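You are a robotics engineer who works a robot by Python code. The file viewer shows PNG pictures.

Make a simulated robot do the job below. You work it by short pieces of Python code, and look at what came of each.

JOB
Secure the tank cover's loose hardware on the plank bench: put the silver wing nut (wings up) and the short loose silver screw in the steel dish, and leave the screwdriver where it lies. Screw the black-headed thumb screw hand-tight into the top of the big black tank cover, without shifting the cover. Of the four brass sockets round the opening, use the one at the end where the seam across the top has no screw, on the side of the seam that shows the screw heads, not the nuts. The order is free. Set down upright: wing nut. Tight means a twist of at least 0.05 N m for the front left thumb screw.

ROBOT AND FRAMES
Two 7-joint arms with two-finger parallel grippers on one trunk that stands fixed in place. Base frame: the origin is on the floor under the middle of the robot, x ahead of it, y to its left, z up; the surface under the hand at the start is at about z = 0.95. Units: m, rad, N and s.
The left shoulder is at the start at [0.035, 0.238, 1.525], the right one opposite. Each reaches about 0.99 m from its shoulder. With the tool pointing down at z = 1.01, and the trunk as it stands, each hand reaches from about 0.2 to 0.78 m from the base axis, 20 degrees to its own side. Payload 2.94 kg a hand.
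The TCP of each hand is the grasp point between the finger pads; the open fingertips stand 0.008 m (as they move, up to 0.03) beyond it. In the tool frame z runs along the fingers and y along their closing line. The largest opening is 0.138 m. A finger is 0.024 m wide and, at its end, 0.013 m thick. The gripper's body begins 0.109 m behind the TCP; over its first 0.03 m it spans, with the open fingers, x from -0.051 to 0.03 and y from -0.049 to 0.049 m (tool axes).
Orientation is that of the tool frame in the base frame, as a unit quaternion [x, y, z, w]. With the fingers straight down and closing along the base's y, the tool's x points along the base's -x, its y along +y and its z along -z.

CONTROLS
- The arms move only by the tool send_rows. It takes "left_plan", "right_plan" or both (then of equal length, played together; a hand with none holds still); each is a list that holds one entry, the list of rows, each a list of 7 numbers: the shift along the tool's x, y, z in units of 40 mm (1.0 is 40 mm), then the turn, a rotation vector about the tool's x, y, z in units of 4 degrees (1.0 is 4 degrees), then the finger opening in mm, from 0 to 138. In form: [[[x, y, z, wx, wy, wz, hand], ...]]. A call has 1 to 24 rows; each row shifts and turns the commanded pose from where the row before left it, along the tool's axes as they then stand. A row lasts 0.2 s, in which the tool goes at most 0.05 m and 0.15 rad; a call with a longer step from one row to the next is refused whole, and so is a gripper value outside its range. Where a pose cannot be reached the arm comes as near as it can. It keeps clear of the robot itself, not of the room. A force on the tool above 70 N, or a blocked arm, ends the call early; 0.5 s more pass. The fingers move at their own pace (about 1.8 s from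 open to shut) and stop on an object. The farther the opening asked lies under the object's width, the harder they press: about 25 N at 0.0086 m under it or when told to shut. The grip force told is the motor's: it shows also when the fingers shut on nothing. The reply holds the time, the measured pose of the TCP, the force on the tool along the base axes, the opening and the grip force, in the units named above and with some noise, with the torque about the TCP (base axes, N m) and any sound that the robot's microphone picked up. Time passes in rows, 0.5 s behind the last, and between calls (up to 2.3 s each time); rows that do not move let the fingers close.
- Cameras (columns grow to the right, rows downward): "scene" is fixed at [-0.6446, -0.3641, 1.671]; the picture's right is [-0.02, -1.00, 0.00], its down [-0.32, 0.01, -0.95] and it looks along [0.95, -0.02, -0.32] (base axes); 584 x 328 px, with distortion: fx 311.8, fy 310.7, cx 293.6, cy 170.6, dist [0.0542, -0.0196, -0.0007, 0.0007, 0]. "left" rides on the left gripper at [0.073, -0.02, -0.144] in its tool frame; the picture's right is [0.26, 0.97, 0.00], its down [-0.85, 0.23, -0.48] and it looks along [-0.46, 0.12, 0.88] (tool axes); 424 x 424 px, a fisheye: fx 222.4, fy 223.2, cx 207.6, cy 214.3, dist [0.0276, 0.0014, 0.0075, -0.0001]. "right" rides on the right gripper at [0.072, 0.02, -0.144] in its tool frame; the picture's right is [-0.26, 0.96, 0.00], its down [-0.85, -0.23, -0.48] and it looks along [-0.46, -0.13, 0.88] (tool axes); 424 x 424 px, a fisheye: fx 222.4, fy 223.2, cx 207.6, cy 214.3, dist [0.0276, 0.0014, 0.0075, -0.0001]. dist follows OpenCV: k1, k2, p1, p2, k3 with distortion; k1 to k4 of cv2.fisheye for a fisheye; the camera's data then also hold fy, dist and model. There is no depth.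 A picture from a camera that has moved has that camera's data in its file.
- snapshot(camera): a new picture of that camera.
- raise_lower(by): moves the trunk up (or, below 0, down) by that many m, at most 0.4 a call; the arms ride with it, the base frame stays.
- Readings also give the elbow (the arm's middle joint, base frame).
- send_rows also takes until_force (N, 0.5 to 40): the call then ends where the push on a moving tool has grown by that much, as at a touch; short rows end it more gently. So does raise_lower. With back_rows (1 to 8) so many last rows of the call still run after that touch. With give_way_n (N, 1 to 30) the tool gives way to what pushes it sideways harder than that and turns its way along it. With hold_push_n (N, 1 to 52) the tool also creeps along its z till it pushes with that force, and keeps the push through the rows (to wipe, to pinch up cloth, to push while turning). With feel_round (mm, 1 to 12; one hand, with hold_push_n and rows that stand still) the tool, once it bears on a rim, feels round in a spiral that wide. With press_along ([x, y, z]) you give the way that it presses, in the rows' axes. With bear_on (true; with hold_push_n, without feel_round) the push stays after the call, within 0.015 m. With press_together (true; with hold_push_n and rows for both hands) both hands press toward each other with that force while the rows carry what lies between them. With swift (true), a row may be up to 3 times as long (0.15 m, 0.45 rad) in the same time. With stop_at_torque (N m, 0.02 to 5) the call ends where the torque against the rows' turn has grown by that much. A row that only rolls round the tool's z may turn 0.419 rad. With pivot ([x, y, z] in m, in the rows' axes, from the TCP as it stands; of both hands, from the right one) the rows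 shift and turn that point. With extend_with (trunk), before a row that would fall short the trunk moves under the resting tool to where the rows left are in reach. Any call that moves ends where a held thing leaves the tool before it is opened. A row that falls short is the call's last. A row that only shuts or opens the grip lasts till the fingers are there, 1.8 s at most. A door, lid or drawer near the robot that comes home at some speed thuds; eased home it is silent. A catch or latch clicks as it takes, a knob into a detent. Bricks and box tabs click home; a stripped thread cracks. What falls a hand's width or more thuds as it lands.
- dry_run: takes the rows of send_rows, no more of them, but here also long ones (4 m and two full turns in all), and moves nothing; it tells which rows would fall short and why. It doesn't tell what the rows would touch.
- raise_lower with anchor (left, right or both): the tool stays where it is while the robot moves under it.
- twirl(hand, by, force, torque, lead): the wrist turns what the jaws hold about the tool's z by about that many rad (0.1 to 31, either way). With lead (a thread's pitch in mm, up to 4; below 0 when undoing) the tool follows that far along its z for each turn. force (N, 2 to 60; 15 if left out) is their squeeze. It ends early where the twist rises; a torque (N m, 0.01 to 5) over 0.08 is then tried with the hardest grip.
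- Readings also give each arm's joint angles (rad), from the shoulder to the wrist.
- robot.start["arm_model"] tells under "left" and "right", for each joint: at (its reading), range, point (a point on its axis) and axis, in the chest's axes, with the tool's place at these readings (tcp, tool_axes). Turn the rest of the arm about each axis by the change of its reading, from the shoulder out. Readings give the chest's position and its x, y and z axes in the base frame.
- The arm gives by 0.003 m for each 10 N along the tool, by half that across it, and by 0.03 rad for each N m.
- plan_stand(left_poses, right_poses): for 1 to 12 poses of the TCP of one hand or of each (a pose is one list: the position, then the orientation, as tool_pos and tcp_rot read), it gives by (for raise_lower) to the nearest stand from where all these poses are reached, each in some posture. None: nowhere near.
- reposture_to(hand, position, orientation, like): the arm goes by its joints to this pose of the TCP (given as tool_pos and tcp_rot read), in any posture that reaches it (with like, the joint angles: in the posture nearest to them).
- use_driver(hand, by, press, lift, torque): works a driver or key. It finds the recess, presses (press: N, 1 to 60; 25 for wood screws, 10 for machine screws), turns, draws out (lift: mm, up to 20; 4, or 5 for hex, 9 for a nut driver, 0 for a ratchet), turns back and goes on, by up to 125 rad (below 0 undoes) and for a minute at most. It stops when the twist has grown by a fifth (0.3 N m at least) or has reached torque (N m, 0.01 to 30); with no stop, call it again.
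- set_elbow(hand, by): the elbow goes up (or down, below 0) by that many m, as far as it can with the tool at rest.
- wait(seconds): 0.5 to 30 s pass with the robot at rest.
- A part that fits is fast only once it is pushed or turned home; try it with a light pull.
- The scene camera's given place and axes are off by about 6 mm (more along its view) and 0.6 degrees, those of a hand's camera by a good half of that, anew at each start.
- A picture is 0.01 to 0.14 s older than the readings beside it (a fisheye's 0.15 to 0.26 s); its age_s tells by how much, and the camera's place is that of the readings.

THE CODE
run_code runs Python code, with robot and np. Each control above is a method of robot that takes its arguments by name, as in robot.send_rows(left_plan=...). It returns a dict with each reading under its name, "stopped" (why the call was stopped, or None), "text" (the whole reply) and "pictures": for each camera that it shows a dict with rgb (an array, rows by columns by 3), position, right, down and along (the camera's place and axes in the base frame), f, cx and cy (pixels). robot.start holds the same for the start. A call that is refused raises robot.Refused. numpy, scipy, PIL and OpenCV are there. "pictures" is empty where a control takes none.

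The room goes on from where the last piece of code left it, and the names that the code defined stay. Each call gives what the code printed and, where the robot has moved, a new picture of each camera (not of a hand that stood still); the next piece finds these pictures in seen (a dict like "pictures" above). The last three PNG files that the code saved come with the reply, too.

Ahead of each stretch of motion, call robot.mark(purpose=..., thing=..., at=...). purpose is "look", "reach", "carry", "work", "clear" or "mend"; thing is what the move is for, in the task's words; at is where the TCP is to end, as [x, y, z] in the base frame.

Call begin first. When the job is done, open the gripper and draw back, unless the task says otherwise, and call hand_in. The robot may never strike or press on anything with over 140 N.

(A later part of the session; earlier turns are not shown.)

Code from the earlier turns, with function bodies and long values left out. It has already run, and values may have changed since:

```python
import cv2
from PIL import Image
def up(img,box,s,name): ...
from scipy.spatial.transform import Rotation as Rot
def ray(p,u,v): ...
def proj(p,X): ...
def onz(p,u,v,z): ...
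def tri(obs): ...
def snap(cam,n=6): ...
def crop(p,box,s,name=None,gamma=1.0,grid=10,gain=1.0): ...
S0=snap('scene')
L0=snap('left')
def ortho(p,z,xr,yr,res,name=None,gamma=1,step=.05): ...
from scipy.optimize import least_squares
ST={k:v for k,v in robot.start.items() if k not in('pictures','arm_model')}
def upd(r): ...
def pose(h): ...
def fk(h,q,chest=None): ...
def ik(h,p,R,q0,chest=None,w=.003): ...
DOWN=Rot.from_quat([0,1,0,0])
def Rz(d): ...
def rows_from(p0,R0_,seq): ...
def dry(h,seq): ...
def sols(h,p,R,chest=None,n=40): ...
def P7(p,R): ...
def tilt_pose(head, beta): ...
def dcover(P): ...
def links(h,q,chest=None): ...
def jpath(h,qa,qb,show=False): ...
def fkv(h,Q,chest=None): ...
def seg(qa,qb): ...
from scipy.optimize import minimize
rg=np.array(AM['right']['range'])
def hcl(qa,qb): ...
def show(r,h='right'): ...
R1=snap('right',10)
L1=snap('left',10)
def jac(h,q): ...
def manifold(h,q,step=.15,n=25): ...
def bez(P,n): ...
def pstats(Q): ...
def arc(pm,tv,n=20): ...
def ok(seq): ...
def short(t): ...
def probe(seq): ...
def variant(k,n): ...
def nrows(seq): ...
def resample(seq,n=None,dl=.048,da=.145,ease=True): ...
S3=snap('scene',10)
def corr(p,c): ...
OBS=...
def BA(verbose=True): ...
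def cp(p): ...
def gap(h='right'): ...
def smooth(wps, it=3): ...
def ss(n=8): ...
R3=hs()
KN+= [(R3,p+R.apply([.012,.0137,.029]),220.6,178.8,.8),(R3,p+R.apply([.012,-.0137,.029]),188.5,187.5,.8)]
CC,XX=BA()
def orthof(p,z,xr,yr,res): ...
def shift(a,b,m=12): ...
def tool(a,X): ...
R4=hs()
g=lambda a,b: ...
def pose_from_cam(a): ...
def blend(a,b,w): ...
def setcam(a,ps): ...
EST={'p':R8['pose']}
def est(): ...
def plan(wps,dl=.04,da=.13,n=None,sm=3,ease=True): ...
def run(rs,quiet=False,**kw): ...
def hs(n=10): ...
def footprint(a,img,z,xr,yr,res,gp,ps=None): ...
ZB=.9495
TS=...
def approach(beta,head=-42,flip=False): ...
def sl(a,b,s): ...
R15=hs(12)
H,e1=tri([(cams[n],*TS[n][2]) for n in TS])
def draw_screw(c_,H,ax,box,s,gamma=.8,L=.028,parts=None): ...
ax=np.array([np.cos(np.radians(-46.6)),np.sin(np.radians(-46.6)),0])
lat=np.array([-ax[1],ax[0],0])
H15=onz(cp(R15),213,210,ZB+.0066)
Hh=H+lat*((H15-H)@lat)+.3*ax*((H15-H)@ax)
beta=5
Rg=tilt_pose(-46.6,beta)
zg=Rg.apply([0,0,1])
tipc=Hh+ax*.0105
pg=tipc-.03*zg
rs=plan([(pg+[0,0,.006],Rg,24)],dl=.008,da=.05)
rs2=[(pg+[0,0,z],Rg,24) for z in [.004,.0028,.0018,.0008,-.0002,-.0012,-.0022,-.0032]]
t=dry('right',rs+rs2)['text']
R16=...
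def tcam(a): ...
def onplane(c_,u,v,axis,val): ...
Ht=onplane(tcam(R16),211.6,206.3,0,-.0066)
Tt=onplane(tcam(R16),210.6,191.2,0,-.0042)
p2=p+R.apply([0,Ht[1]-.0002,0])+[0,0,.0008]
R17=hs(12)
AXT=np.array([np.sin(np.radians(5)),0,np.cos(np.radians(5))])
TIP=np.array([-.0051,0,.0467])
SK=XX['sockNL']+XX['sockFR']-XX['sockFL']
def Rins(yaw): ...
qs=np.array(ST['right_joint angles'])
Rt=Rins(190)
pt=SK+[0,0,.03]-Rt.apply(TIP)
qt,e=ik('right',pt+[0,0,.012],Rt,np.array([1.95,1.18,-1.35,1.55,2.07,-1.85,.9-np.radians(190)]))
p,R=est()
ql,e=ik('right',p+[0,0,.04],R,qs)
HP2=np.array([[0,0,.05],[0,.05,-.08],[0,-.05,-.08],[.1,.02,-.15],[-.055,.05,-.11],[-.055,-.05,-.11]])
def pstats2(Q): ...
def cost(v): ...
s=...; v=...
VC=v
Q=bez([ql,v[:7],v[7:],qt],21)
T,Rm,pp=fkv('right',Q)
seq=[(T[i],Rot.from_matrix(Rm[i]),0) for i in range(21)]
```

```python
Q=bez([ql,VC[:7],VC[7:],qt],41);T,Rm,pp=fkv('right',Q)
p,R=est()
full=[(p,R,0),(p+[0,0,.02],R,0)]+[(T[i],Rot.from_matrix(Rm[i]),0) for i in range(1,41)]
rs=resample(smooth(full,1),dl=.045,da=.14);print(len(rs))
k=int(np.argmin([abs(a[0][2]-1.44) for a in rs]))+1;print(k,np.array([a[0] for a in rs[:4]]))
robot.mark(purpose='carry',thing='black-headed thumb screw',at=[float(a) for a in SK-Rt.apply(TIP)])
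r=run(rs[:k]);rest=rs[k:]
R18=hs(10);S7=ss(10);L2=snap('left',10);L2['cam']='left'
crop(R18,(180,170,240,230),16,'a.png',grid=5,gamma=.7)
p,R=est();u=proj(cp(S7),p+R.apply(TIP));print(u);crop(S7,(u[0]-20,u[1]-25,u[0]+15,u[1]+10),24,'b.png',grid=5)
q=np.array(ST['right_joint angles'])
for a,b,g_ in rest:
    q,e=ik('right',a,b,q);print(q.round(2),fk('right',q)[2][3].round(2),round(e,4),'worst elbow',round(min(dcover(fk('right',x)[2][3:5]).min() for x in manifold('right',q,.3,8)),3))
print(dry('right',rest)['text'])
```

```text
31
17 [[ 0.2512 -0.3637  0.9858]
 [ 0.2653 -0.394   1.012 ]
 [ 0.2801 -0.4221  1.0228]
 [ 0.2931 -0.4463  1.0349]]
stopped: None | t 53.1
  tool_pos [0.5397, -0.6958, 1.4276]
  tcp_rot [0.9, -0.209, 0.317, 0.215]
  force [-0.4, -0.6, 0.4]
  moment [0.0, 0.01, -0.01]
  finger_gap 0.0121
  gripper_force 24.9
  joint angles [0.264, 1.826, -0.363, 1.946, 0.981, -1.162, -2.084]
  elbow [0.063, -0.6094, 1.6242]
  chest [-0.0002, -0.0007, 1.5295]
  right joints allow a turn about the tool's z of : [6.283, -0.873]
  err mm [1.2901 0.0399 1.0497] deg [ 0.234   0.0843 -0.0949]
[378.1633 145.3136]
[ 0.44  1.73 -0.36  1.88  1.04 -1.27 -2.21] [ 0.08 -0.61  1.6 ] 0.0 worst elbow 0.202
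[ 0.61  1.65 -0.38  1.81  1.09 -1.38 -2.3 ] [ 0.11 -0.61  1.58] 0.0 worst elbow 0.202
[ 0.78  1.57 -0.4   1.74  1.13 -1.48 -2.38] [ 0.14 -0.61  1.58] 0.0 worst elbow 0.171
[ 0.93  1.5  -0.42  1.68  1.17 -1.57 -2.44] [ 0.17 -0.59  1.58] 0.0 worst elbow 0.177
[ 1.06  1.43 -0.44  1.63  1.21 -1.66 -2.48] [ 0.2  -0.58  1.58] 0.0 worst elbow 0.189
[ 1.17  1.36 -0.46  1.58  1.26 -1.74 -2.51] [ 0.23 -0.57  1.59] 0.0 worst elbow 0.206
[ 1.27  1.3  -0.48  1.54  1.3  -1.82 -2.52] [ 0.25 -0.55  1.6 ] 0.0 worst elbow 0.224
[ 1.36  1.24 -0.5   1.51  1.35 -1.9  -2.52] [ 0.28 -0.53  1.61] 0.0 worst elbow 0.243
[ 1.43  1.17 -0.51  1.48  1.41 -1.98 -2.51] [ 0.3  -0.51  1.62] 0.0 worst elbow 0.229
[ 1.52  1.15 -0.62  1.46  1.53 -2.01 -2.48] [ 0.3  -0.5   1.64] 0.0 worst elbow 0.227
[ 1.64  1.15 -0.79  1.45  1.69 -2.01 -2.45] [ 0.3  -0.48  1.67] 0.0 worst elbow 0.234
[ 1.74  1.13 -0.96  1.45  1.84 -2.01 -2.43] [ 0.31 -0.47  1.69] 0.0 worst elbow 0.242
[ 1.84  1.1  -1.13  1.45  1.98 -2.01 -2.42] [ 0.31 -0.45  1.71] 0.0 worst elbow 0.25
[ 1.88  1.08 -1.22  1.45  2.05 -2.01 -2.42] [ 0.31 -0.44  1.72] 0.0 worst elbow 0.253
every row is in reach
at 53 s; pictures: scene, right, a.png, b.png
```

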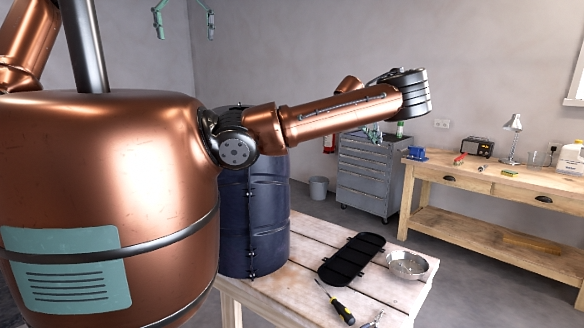

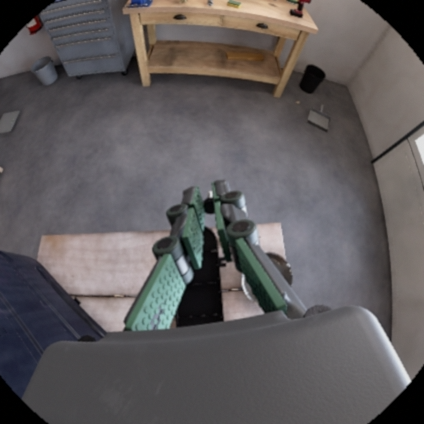

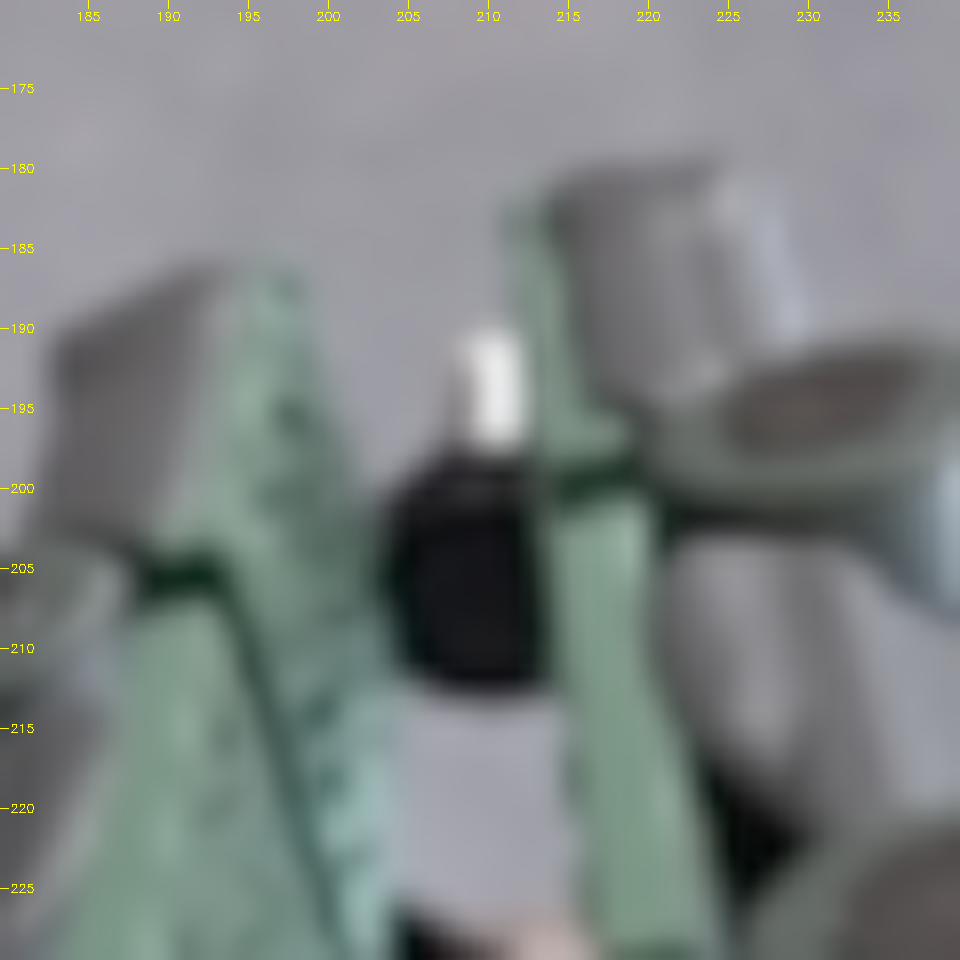

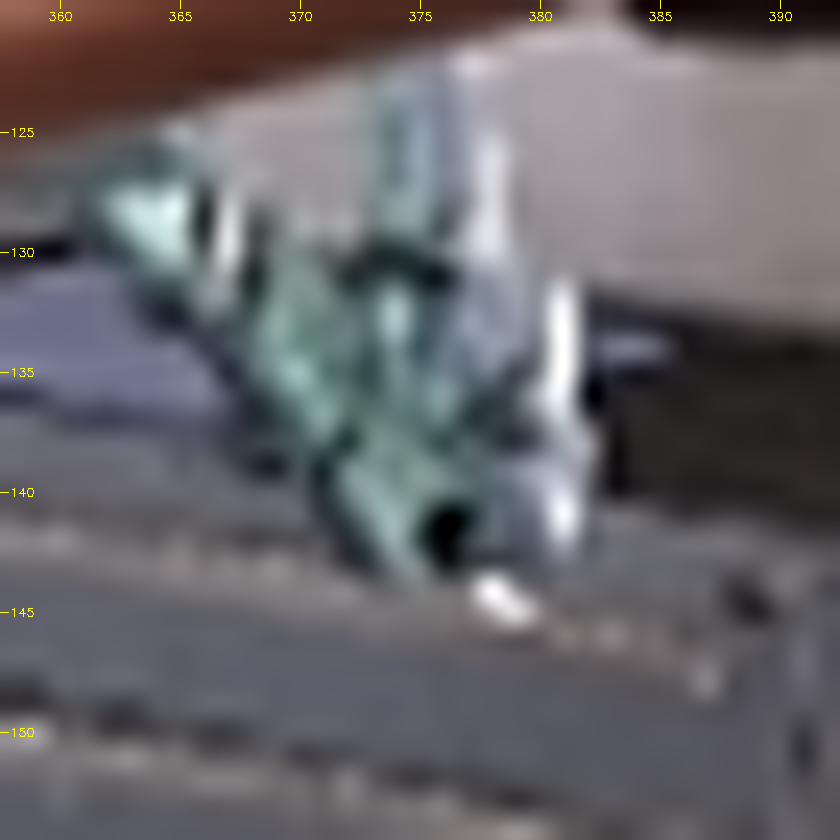

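```python
robot.mark(purpose='carry',thing='black-headed thumb screw',at=[float(a) for a in SK-Rt.apply(TIP)])
r=run(rest)
R19=hs(14);S8=ss(12);L3=snap('left',12);L3['cam']='left'
print(proj(cp(R19),SK))
crop(R19,(180,155,245,220),15,'a.png',grid=5,gamma=.7)
p,R=est();u=proj(cp(S8),p+R.apply(TIP));print(u,proj(cp(S8),SK));crop(S8,(u[0]-20,u[1]-20,u[0]+20,u[1]+20),24,'b.png',grid=5)
ortho(cp(R19),1.511,(.42,.8),(-.36,-.05),.0004,'c.png',step=.02,gamma=.6);
```

```text
stopped: None | t 57.4
  tool_pos [0.5651, -0.2672, 1.5987]
  tcp_rot [0.995, 0.087, -0.044, 0.002]
  force [0.6, -0.5, 0.2]
  moment [0.0, 0.02, 0.0]
  finger_gap 0.0121
  gripper_force 24.6
  joint angles [1.991, 1.105, -1.4, 1.447, 2.121, -1.923, -2.475]
  elbow [0.2961, -0.441, 1.747]
  chest [-0.0001, 0.0007, 1.5299]
  right joints allow a turn about the tool's z of : [5.934, -0.524]
  err mm [-0.5531 -1.7319 -0.634 ] deg [ 0.1994  0.0831 -0.0148]
[208.296  174.3653]
[262.1846 103.3674] [262.2954 114.5299]
at 57 s; pictures: scene, right, a.png, b.png, c.png
```

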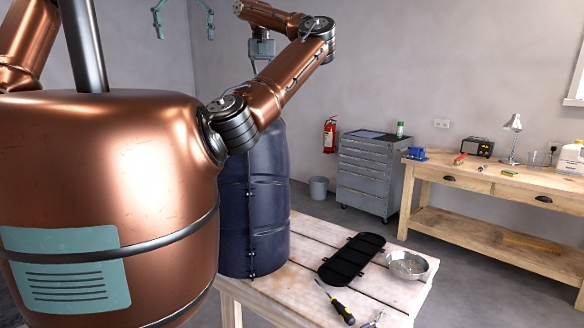

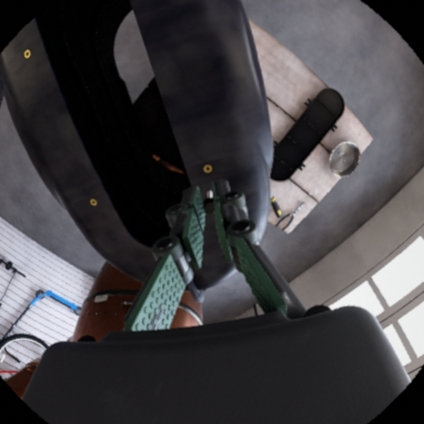

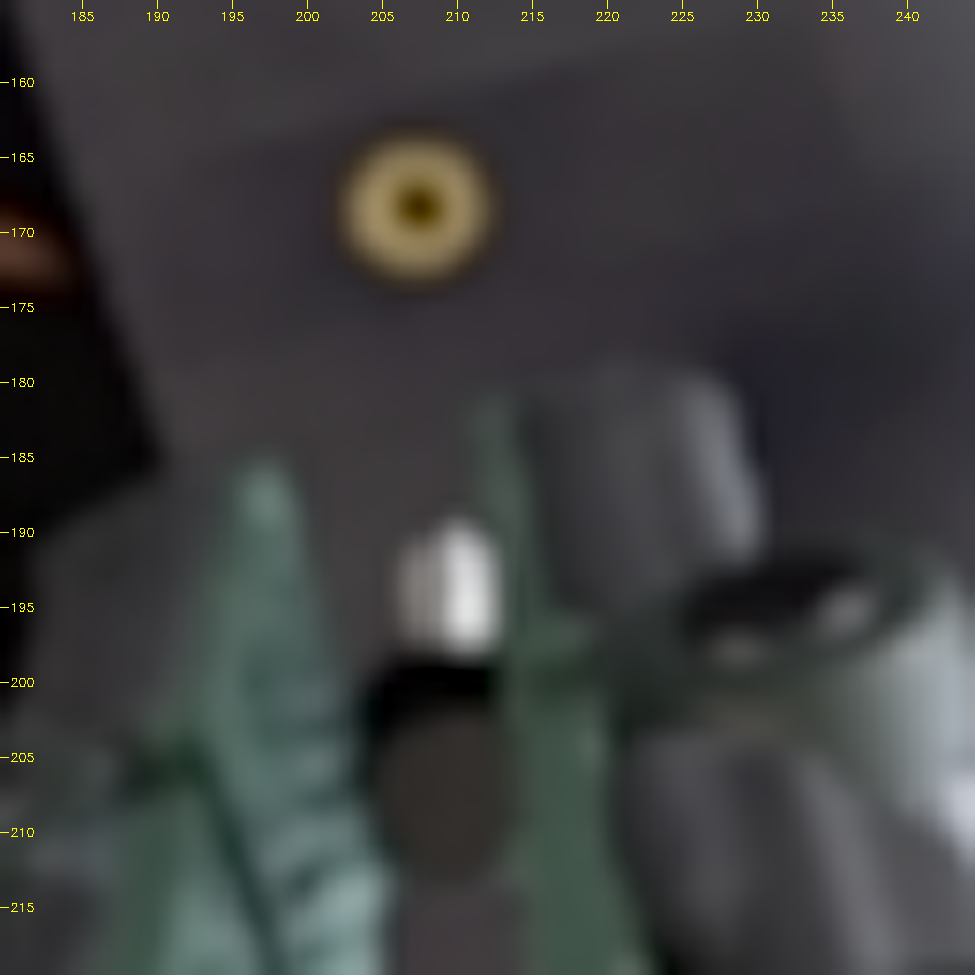

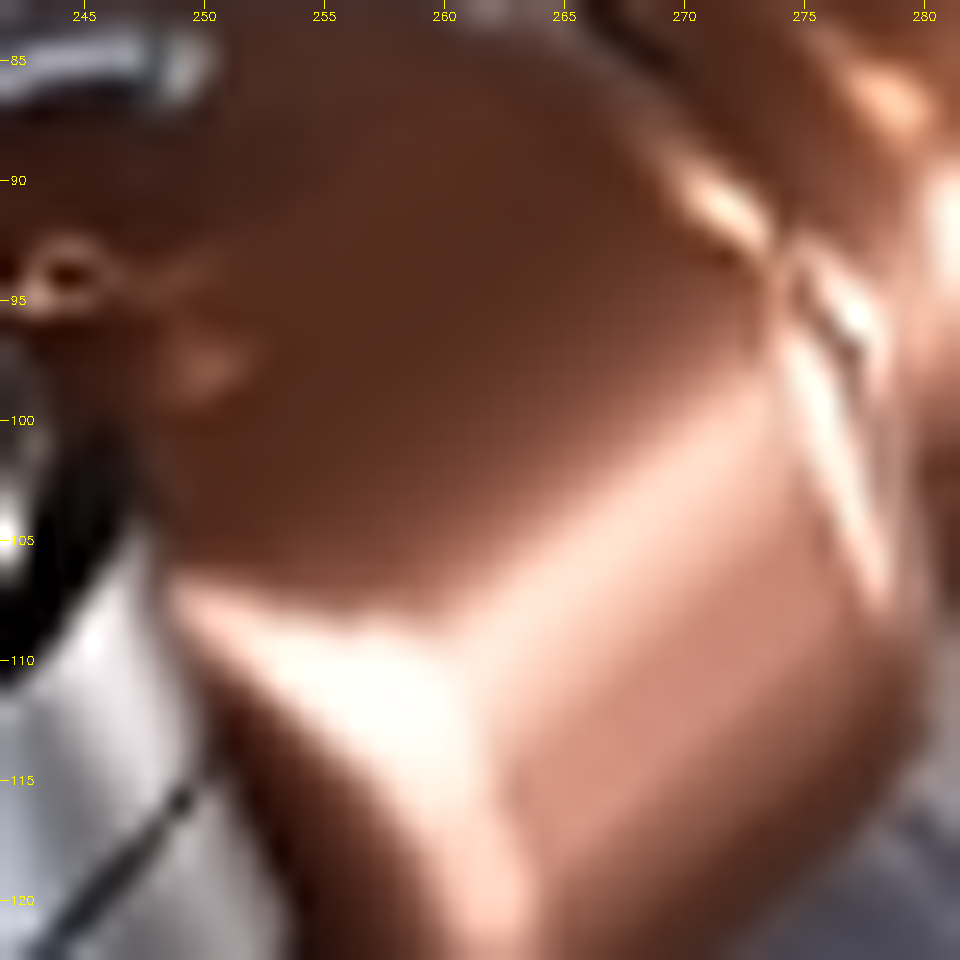

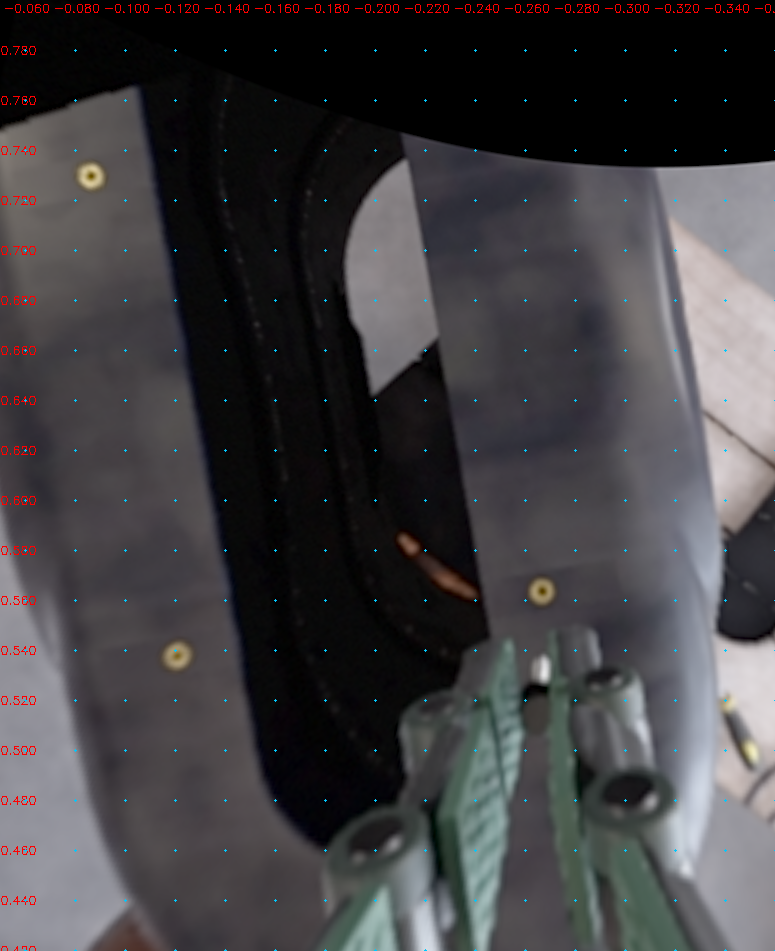

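```python
def brass(a,u,v,w=8):
    u=int(round(u));v=int(round(v));c=a['avg'][v-w:v+w+1,u-w:u+w+1];m=c[...,0]-c[...,2];m=m-np.median(np.r_[m[0],m[-1],m[:,0],m[:,-1]]);m=np.clip(m/m.max()-.15,0,.5)
    Y,X=np.mgrid[-w:w+1,-w:w+1];return u+(m*X).sum()/m.sum(),v+(m*Y).sum()/m.sum()
uNR=brass(R19,207,168);uNL=brass(R19,93,202,7);uFL=brass(R19,27,53,7);print(uNR,uNL,uFL)
OBS['sockNL']=[(L0,*brass(L0,152,193,5),.4),(R1,396.7,268.2,.5),(R19,*uNL,.5),(L1,*brass(L1,156,185,5),.4)]
OBS['sockFL']=[(L0,*brass(L0,156,273,4),.4),(R1,389,306.8,.5),(R19,*uFL,.5)]
OBS['knot']=[(v[0],*v[1],1.0) for v in TS.values()]+[(S0,287.6,288,.6)]
KN=[k for k in KN if k[0] is S3]
for a,g2,obs in [(R16,.012,[(.012,-1,189.8,186.5),(-.012,-1,197.6,210.8),(.012,1,218.6,179.2)]),(R3,.0137,[(.012,1,220.6,178.8),(.012,-1,188.5,187.5),(-.012,-1,195.7,211.5)])]:
    p,R=a['pose']
    for x,sg,u,v in obs: KN.append((a,p+R.apply([x,sg*g2,.029]),u,v,.8))
p,R=R4['pose'];KN.append((R3,np.r_[onz(cp(R4),207.4,199.2,.9545)],210.7,187.1,1.5))
p,R=R18['pose'];KN.append((S7,p+R.apply(TIP),379.6,145.5,.7))
CC,XX=BA()
for z in (1.507,1.511,1.515): print(onz(cp(R19),*uNR,z))
print('tip',onplane(tcam(R19),209.5,191.8,2,.0467),'rear',onplane(tcam(R19),210.2,207.3,2,.0193))
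print('R16 rear',onplane(tcam(R16),211.6,206.3,0,-.0066))
p,R=est();u=proj(cp(L3),p+R.apply(TIP));print(u);crop(L3,(u[0]-40,u[1]-40,u[0]+60,u[1]+40),10,'a.png',grid=10,gamma=.7)
print(R19['avg'][186:200,203:216].mean(2).round().astype(int))
```

```text
(np.float64(207.2709882188712), np.float64(168.36798228510324)) (np.float64(93.08895859569745), np.float64(201.88721023908028)) (np.float64(26.862891110036095), np.float64(53.55243035466102))
rms 0.5603208582290592 max 1.7393165217118849
[[ 0.0002 -0.0028  0.0074  0.0093  0.0011 -0.0077]
 [-0.0002 -0.0002  0.0014  0.003  -0.0033 -0.0005]
 [ 0.0005  0.0037 -0.0011 -0.0036 -0.001  -0.0033]]
wing [ 0.2061 -0.3479  0.9539] [0.0007 0.0007 0.0021]
sdtip [ 0.3045 -0.4558  0.9619] [0.003  0.0018 0.0035]
collar [ 0.1945 -0.5073  0.9642] [0.0016 0.002  0.0029]
seam1 [ 0.3152 -0.2417  0.9726] [0.0023 0.0012 0.0027]
seam2 [ 0.3153 -0.2412  1.0588] [0.003  0.0017 0.0033]
seam3 [ 0.3144 -0.2401  1.2861] [0.0024 0.0017 0.0027]
thumb [ 0.2651 -0.377   0.9561] [0.003  0.0017 0.004 ]
screw [ 0.2644 -0.5115  0.9552] [0.0053 0.0028 0.0066]
corner [ 0.4429 -0.9665  0.9499] [0.0052 0.0049 0.0064]
sockFR [ 0.7531 -0.231   1.5092] [0.0042 0.0022 0.0035]
sockNL [ 0.5361 -0.1183  1.5059] [0.001  0.0011 0.0014]
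sockFL [ 0.7318 -0.0835  1.5057] [0.0013 0.0017 0.0018]
knot [ 0.2731 -0.3646  0.9481] [0.0008 0.0008 0.0012]
[ 0.5627 -0.2671  1.507 ]
[ 0.5643 -0.2672  1.511 ]
[ 0.5658 -0.2673  1.515 ]
tip [-0.0041  0.0003  0.0467] rear [-0.0064  0.0001  0.0193]
R16 rear [-0.0066  0.0013  0.0208]
[ 77.3924 188.2969]
[[ 33  33  33  33  33  33  33  32  35  41  44  38  26]
 [ 33  33  33  33  33  33  33  32  36  42  46  42  29]
 [ 33  33  34  34  33  33  32  33  36  42  47  44  30]
 [ 34  34  34  34  33  34  42  54  45  40  44  44  31]
 [ 35  35  35  35  40  45  72 105  86  55  43  43  31]
 [ 35  35  34  40  58  70 104 154 141  93  52  41  32]
 [ 36  35  35  48  76  89 117 177 177 122  61  40  33]
 [ 36  36  35  53  84  95 116 181 192 137  65  37  34]
 [ 36  35  35  53  84  93 116 187 204 146  67  36  35]
 [ 35  35  34  49  78  90 121 194 210 150  69  36  35]
 [ 35  34  33  43  69  82 114 181 195 139  67  37  38]
 [ 35  34  30  33  48  57  80 128 138 101  52  38  40]
 [ 34  31  24  17  20  24  34  58  63  46  31  37  38]
 [ 33  24  13   4   2   0   1   5   7   8  19  32  31]]
at 57 s; pictures: a.png
```

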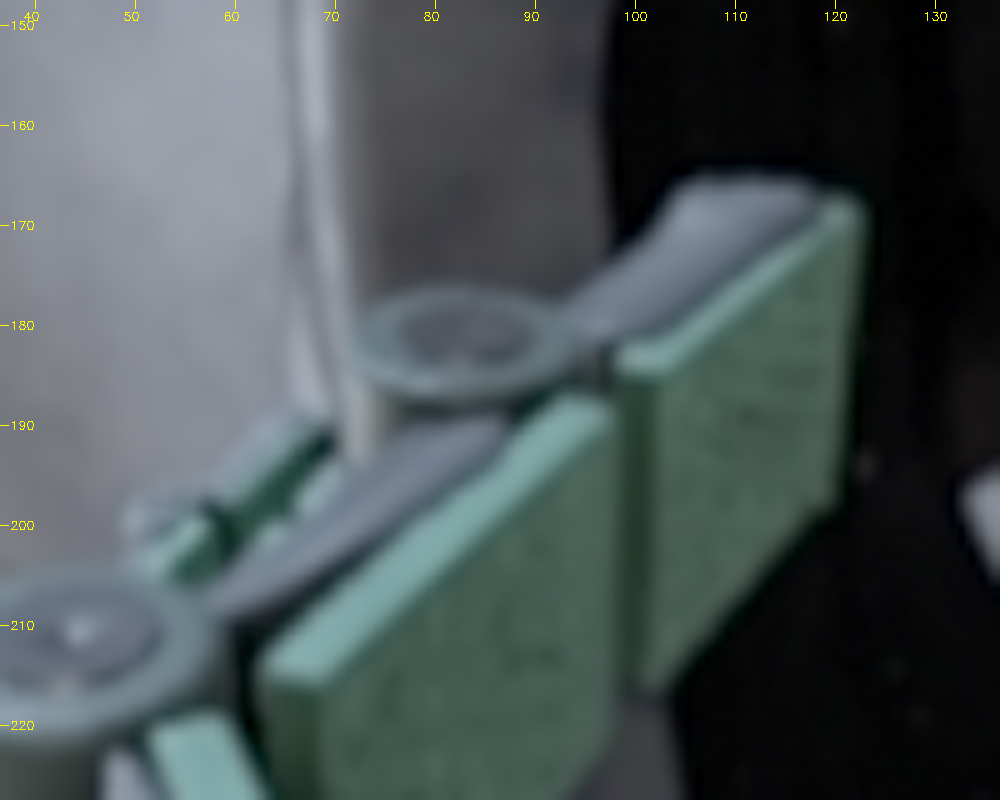

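```python
TIP=onplane(tcam(R19),209.5,192.0,2,.0472);print(TIP)
SK=onz(cp(R19),*uNR,1.506);print(SK)
Rt=Rins(190)
robot.mark(purpose='carry',thing='black-headed thumb screw',at=[float(a) for a in SK-Rt.apply(TIP)])
rs=plan([(SK+[0,0,.007]-Rt.apply(TIP),Rt,0)],dl=.008)
r=run(rs)
R20=hs(16);print(proj(cp(R20),SK))
crop(R20,(190,170,230,210),24,'a.png',grid=5,gamma=.7)
c=R20['avg'][179:197,200:218];print((c[...,0]-c[...,2]).round().astype(int))
```

```text
[-0.0045  0.0002  0.0472]
[ 0.5623 -0.2671  1.506 ]
stopped: None | t 58.9
  tool_pos [0.571, -0.2641, 1.5581]
  tcp_rot [0.995, 0.087, -0.044, 0.003]
  force [0.4, 0.2, 0.2]
  moment [0.0, 0.01, -0.02]
  finger_gap 0.0121
  gripper_force 25.2
  joint angles [1.927, 1.117, -1.4, 1.518, 2.089, -1.855, -2.454]
  elbow [0.2994, -0.4494, 1.7316]
  chest [0.0, 0.0003, 1.5299]
  right joints allow a turn about the tool's z of : [5.934, -0.524]
  err mm [ 0.2075  1.3422 -1.5263] deg [ 0.0855  0.0715 -0.0101]
[210.0666 188.8614]
[[  1   1   0   0   0  -1  -1  -1  -1  -1   0  -1  -1  -1  -1  -1  -1  -1]
 [  1   1   1   0   0   0   0   0  -1   0  -1  -1  -2  -2  -1  -1  -1  -1]
 [  2   1   1   1   0   0   0   0   0   0  -1  -2  -2  -2  -2  -2  -2  -2]
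 [  2   2   2   1   1   0   0   0   0   0   0  -1  -3  -3  -3  -2  -1  -2]
 [  2   2   1   1   1   1   0   1   2   4   4   2  -1  -2  -2  -2  -1  -1]
 [  1   1   1   1   1   1   1   3   7  12  15  12   6   0  -2  -2  -1  -2]
 [  1   2   1   1   1   1   3   8  17  27  30  25  14   4  -1  -2  -1  -1]
 [  0   1   1   1   1   2   7  17  31  42  44  35  19   6  -1  -2  -2  -1]
 [ -2   0   1   1   1   4  12  27  44  54  50  36  18   4  -2  -2  -2  -1]
 [ -4   0   1   1   2   6  17  36  53  58  48  30  13   1  -3  -3  -2  -1]
 [ -5  -1   1   1   2   7  20  38  53  55  42  24   9   0  -3  -3  -1  -1]
 [ -6  -1   1   1   2   6  17  32  44  43  33  19   7   0  -3  -3  -1  -1]
 [ -7  -2   0   1   2   4  11  22  28  28  21  14   7   1  -2  -3  -2  -1]
 [ -8  -3   0   1   1   3   7  12  15  14  11   8   5   2  -2  -2  -2  -1]
 [-10  -5  -1   1   1   2   4   7   8   6   4   3   2   1  -2  -3  -2  -2]
 [-12  -6  -2   0   1   2   4   6   6   3   1   0   0  -1  -3  -4  -3  -2]
 [-13  -8  -2   0   1   2   4   5   5   2   0  -2  -2  -2  -4  -4  -4  -3]
 [-14  -9  -4  -1   0   1   3   5   4   2   0  -2  -2  -3  -4  -5  -5  -4]]
at 59 s; pictures: scene, right, a.png
```

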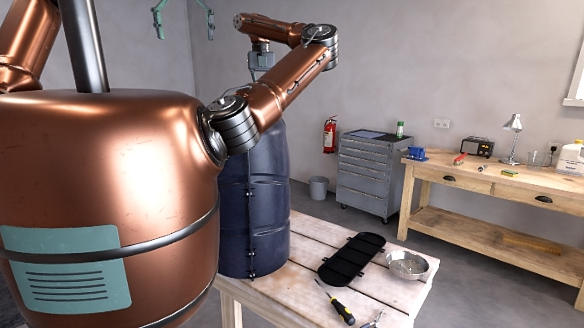

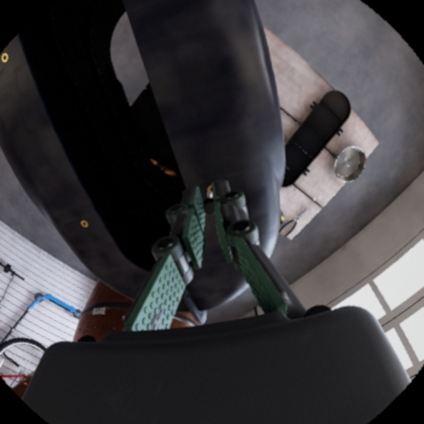

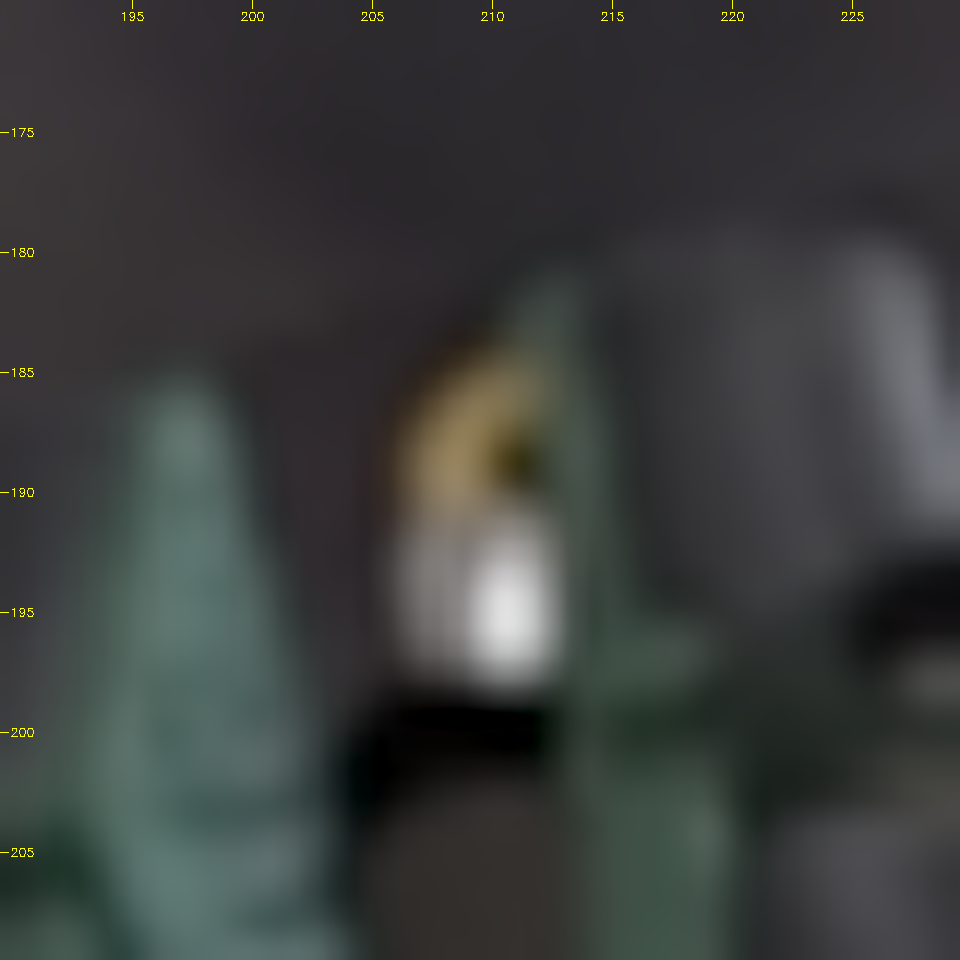

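```python
u20=brass(R20,84,223,7);print(u20,tri([(cp(R19),*uNL),(cp(R20),*u20)]),tri([(cp(R19),*uNR),(cp(R20),211,188.6)]))
SK=onz(cp(R20),211.0,188.6,1.506);print(SK)
p,R=est();print('tip now',p+R.apply(TIP))
rs=[(SK+[0,0,z]-Rt.apply(TIP),Rt,0) for z in np.arange(.005,-.0081,-.0008)]
robot.mark(purpose='carry',thing='black-headed thumb screw',at=[float(a) for a in SK-Rt.apply(TIP)])
r=run(rs,until_force=2.0)
R21=hs(16);p,R=est();print('tip now',p+R.apply(TIP),proj(cp(R21),SK))
crop(R21,(190,170,230,210),24,'a.png',grid=5,gamma=.7)
c=R21['avg'][183:201,200:218];print((c[...,0]-c[...,2]).round().astype(int))
```

```text
(np.float64(83.99382334722806), np.float64(223.32666381441638)) (array([ 0.532 , -0.1142,  1.4985]), [0.0009, 0.0009]) (array([ 0.562 , -0.2675,  1.5051]), [0.0005, 0.0005])
[ 0.5625 -0.268   1.506 ]
tip now [ 0.5623 -0.2664  1.5122]
stopped: stopped in row 10 (right hand): the force on the tool changed by as much as was asked; the commanded pose now lies on the row's line, as far along as the tool got | t 61.5
  tool_pos [0.5719, -0.2652, 1.5521]
  tcp_rot [0.995, 0.087, -0.044, 0.002]
  force [0.2, 0.9, 1.1]
  moment [0.01, 0.01, 0.02]
  finger_gap 0.0121
  gripper_force 24.5
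  joint angles [1.915, 1.119, -1.398, 1.524, 2.082, -1.847, -2.456]
  elbow [0.3019, -0.453, 1.7286]
  chest [-0.0001, 0.0005, 1.5299]
  right joints allow a turn about the tool's z of : [5.934, -0.524]
  stopped in row 10 (right hand) : the force on the tool changed by as much as was asked; the commanded pose now lies on the row's line, as far along as the tool got
  err mm [0.9195 1.1462 7.2737] deg [ 0.1996  0.0815 -0.0151]
tip now [ 0.5633 -0.2668  1.5053] [210.9149 192.9595]
[[ -1  -1  -1  -1  -1  -1   0   0   0  -1  -2  -3  -4  -4  -3  -2  -2  -2]
 [ -1  -1   0   0  -1   0   0   0   0  -1  -2  -4  -4  -4  -3  -2  -2  -2]
 [ -1   0   0   0   0   0   0   0   0  -1  -2  -3  -4  -4  -3  -2  -2  -2]
 [ -1   0   0   0   0   0   0   0   0  -1  -1  -3  -4  -4  -4  -3  -2  -2]
 [ -2   0   0   1   0   0   0   0   0   1   0  -1  -3  -4  -4  -3  -2  -2]
 [ -4  -1   0   1   0   0   1   1   3   4   5   4   1  -2  -3  -3  -2  -2]
 [ -5  -1   0   1   1   1   2   4   7  11  14  12   8   2  -2  -3  -2  -2]
 [ -6  -2   0   1   1   2   3   6  10  16  19  18  12   4  -1  -3  -2  -2]
 [ -7  -2   0   1   2   2   4   7  11  14  16  15  10   3  -2  -3  -2  -2]
 [ -9  -4   0   1   2   4   7   9  10   9   8   7   4   0  -3  -3  -3  -2]
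 [-10  -5  -1   2   4   6  10  11   9   6   2   0  -1  -3  -4  -4  -3  -2]
 [-12  -6  -2   2   5  10  14  15  10   5   0  -2  -3  -3  -4  -4  -3  -2]
 [-13  -8  -2   1   5  11  16  15  11   4   0  -1  -1  -2  -3  -4  -4  -3]
 [-14  -9  -4   0   4   9  12  12   9   4   0   0   0  -1  -2  -4  -4  -4]
 [-14 -10  -5  -1   2   5   7   8   6   2   0   0   1   0  -3  -4  -5  -4]
 [-15 -11  -7  -2   1   2   3   4   2   1   0   0   0  -1  -3  -4  -4  -4]
 [-15 -12  -8  -4  -1   1   1   1   1   0   0   0   0  -1  -2  -3  -3  -3]
 [-16 -13  -9  -5  -1   0   0   0   0   0   0   0   0  -1  -2  -2  -2  -3]]
at 61 s; pictures: scene, right, a.png
```

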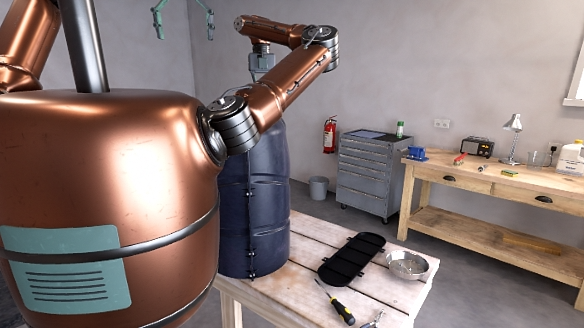

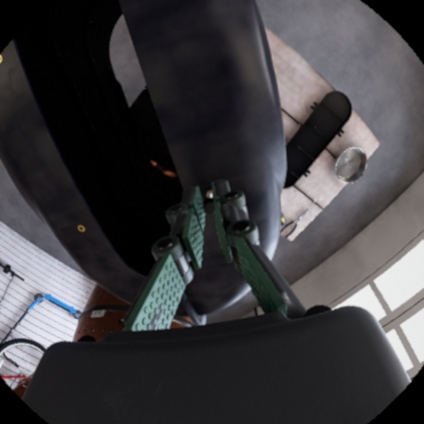

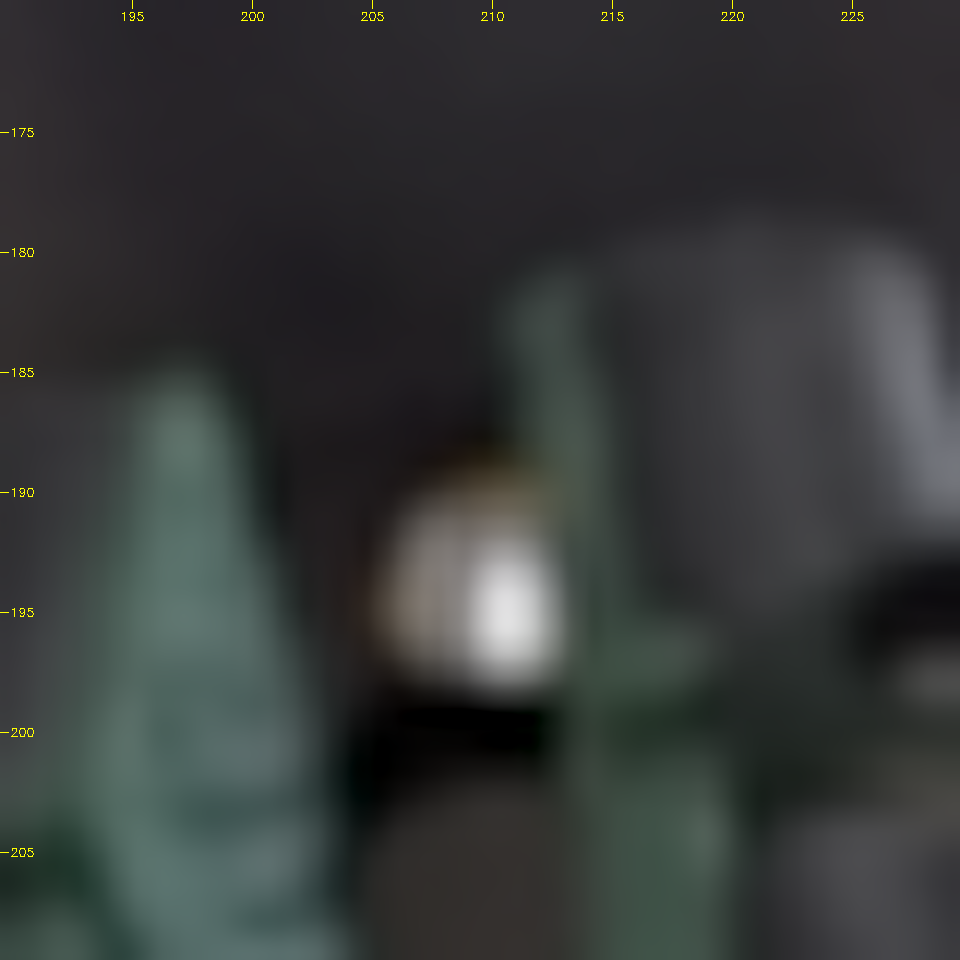

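```python
def rays(a):
    V,U=np.mgrid[0:424,0:424];x=(U-a['cx'])/a['f'];y=(V-a['cy'])/a['fy'];td=np.hypot(x,y)+1e-9;k=a['dist'];t=td.copy()
    for i in range(10): t=t-(t*(1+k[0]*t**2+k[1]*t**4+k[2]*t**6+k[3]*t**8)-td)/(1+3*k[0]*t**2+5*k[1]*t**4+7*k[2]*t**6+9*k[3]*t**8)
    return np.stack([np.sin(t)*x/td,np.sin(t)*y/td,np.cos(t)],-1)
def lk(a,b,pts,win=21):
    f=lambda x:np.clip((x['avg'].mean(2)/x['avg'][20:300].mean()*.35)**.6*255,0,255).astype(np.uint8)
    o,st,er=cv2.calcOpticalFlowPyrLK(f(a),f(b),np.array(pts,np.float32)[:,None],None,winSize=(win,win),maxLevel=2);return o[:,0]
far=[(40,295),(10,265),(25,335),(375,280),(405,250)];mid=[(349,163),(343,94),(277,202),(296,215),(377,139)]
def relpose(a,b,near):
    A=cp(a);P=[];U=[];W=[]
    for uv,o in zip(far,lk(a,b,far)): oo,d=ray(A,*uv);P.append(oo+3*d);U.append(o);W.append(1)
    for uv,o in zip(mid,lk(a,b,mid,13)): P.append(onz(A,*uv,.96));U.append(o);W.append(1)
    for uv,o in near: P.append(onz(A,*uv,1.506));U.append(o);W.append(2)
    P=np.array(P);U=np.array(U);W=np.array(W)[:,None]
    def cam(x):
        c_=dict(b);setcam(c_,(a['pose'][0]+x[:3],Rot.from_rotvec(x[3:])*a['pose'][1]));return c_
    x0=np.r_[b['pose'][0]-a['pose'][0],0,0,0]
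    s=least_squares(lambda x:np.r_[((proj(cp(cam(x)),P)-U)*W).ravel()/.15,(x-x0)/([.001]*3+[.002]*3)],x0,x_scale=.001,loss='soft_l1')
    print(s.x,np.round(s.fun,1));return cam(s.x)
u21=brass(R21,81,228,7);print(u21)
c21=relpose(R20,R21,[(u20,u21)]);p,R=c21['pose'];print('tip-socket',p+R.apply(TIP)-SK,proj(cp(c21),SK))
ims=[crop(a,(198,180,222,204),20,grid=5,gamma=.6) for a in (R19,R20,R21)]
Image.fromarray(np.hstack(ims)).save('a.png')
```

```text
(np.float64(80.9117250583966), np.float64(227.98521722863808))
[ 0.0008 -0.0008 -0.0077  0.0003 -0.0001 -0.0001] [  0.1   0.3   0.2   0.1   0.6  -0.5  -0.2  -1.5 -12.    8.6   0.2  -2.9  -0.5  -1.8  -2.1  21.9   1.4   0.5   0.4   0.9   0.1  -0.1  -0.2  -0.3
  -0.8   0.1  -0.1  -0.1]
tip-socket [ 0.0006  0.0008 -0.0016] [210.4431 193.2431]
at 61 s; pictures: a.png
```

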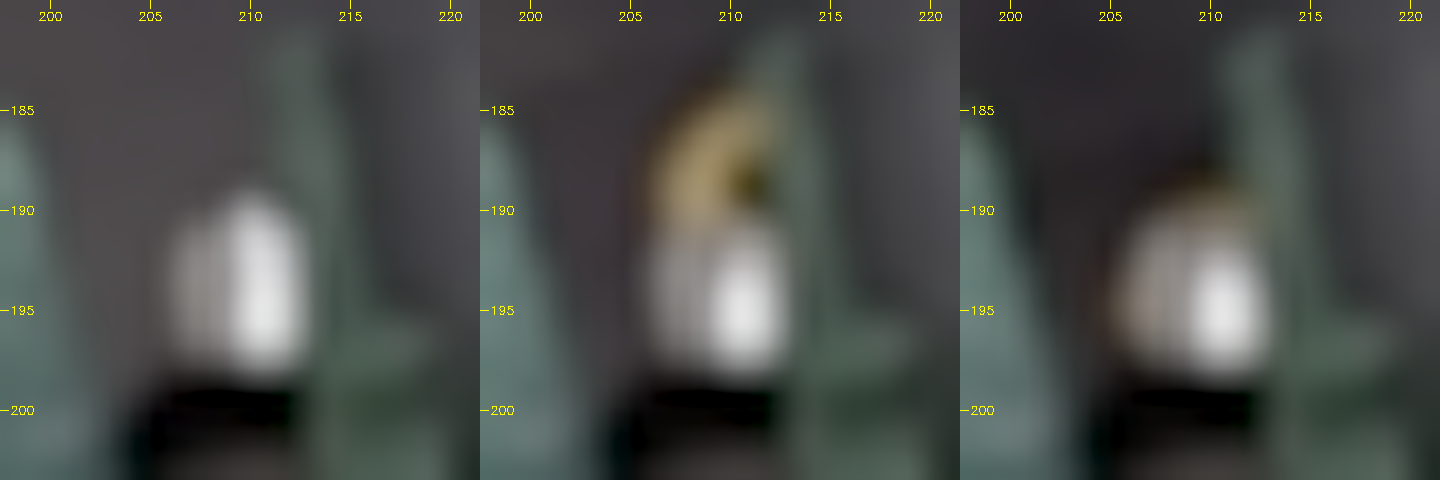

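```python
p,R=est()
robot.mark(purpose='work',thing='black-headed thumb screw',at=[float(a) for a in p-[0,0,.002]])
r=robot.send_rows(right_plan=[[[0,0,0,0,0,0,0]]*4],hold_push_n=4,feel_round=2,press_along=[float(a) for a in AXT]);show(r)
EST['p']=pose('right');EST['w']=.5
R22=hs(16);p,R=est();print('tip now',p+R.apply(TIP),proj(cp(R22),SK))
u22=brass(R22,81,228,7);print(u22)
far=[(40,295),(10,265),(375,280)]
c22=relpose(R20,R22,[(u20,u22)]);p,R=c22['pose'];print('tip-socket',p+R.apply(TIP)-SK,proj(cp(c22),SK))
ims=[crop(a,(195,180,225,218),20,grid=5,gamma=.6) for a in (R21,R22)]
Image.fromarray(np.hstack(ims)).save('a.png')
```

```text
stopped: stopped in row 4 (right hand): it sank and bears again, or is held from two sides; the commanded pose is now the measured one | t 64.9
  tool_pos [0.5697, -0.2678, 1.5425]
  tcp_rot [0.995, 0.088, -0.045, 0.007]
  force [-1.8, 0.4, 0.2]
  moment [0.01, 0.02, 0.03]
  finger_gap 0.0121
  gripper_force 25.2
  joint angles [1.899, 1.122, -1.396, 1.548, 2.068, -1.838, -2.447]
  elbow [0.3023, -0.455, 1.7234]
  chest [-0.0003, 0.0004, 1.5298]
  right joints allow a turn about the tool's z of : [5.934, -0.524]
  the right tool went since the first touch : [-0.0006, -0.0007, -0.01]
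  stopped in row 4 (right hand) : it sank and bears again, or is held from two sides; the commanded pose is now the measured one
tip now [ 0.5621 -0.2694  1.4956] [208.2859 197.2101]
(np.float64(75.97420638455111), np.float64(232.95973914048972))
[-0.0005 -0.0002 -0.0171 -0.0138 -0.0012  0.0039] [  0.    0.5   3.8  -1.6  -0.1  -0.1  -3.4  -1.   -0.   -1.4 -15.9  23.3   2.2  -0.2   0.4   2.5   0.    0.   -0.4   2.3  -0.5  -6.9  -0.6   2. ]
tip-socket [-0.0006  0.0007 -0.0109] [210.7066 196.9832]
at 65 s; pictures: scene, right, a.png
```

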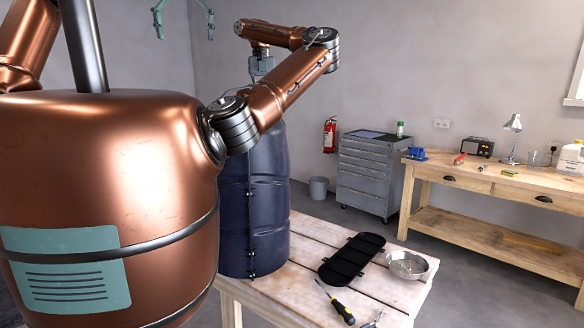

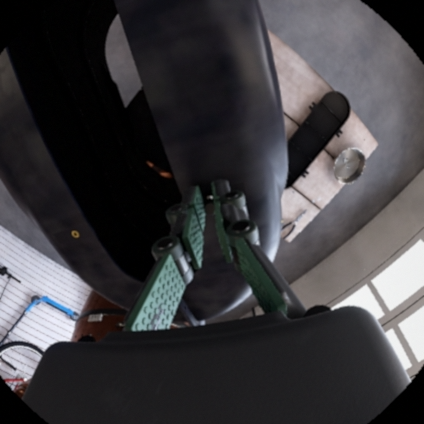

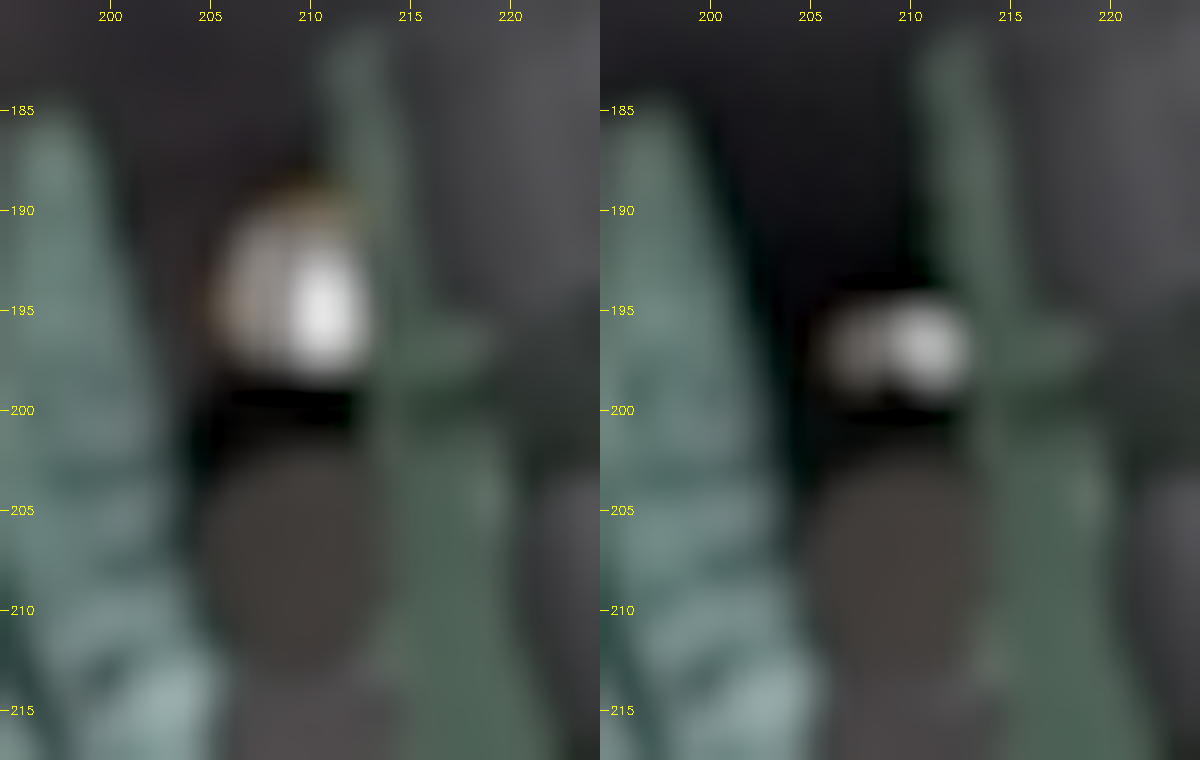

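```python
L4=snap('left',10);L4['cam']='left'
print('cover check',brass(L1,156,185,5),brass(L3,156,185,5),brass(L4,156,185,5))
p,R=est();hd=p+R.apply([-.0066,.0001,.0197]);mo=p+R.apply([-.0053,.0002,.0368]);print(hd,mo)
RV=Rz(190)*DOWN;cen=(hd[:2]+mo[:2])/2
pv=np.r_[cen,hd[2]+.0222]
robot.mark(purpose='work',thing='black-headed thumb screw',at=[float(a) for a in pv])
rs=[(p,R,21)]+[(*blend((p,R),(pv,RV),s),21) for s in (.25,.7,1)]
r=run(rs)
R23=hs(16)
print(proj(tcam(R23),[0,0,.0222]))
Image.fromarray(draw_screw(tcam(R23),np.array([0,0,.0222]),np.array([0,0,1.]),(180,172,235,222),18,gamma=.5,L=.017)).save('a.png')
crop(R23,(180,172,235,222),18,'b.png',grid=5,gamma=.7,gain=2);
```

```text
cover check (np.float64(156.89511768978576), np.float64(185.6904073179286)) (np.float64(156.84486194699554), np.float64(185.688555052671)) (np.float64(156.6078182183062), np.float64(185.7997327166741))
[ 0.5625 -0.2691  1.5232] [ 0.5623 -0.2693  1.506 ]
stopped: None | t 66.7
  tool_pos [0.5629, -0.2681, 1.545]
  tcp_rot [0.996, 0.088, -0.001, 0.001]
  force [0.2, 0.6, -0.4]
  moment [0.02, 0.0, 0.01]
  finger_gap 0.0208
  gripper_force 0.0
  joint angles [1.897, 1.199, -1.374, 1.67, 2.04, -1.761, -2.409]
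  elbow [0.2832, -0.4737, 1.7221]
  chest [-0.0001, 0.0005, 1.5299]
  right joints allow a turn about the tool's z of : [5.76, -0.698]
  err mm [ 0.4983  1.1082 -0.3577] deg [-0.1242  0.1042  0.0983]
[208.013  198.8845]
at 67 s; pictures: scene, right, a.png, b.png
```

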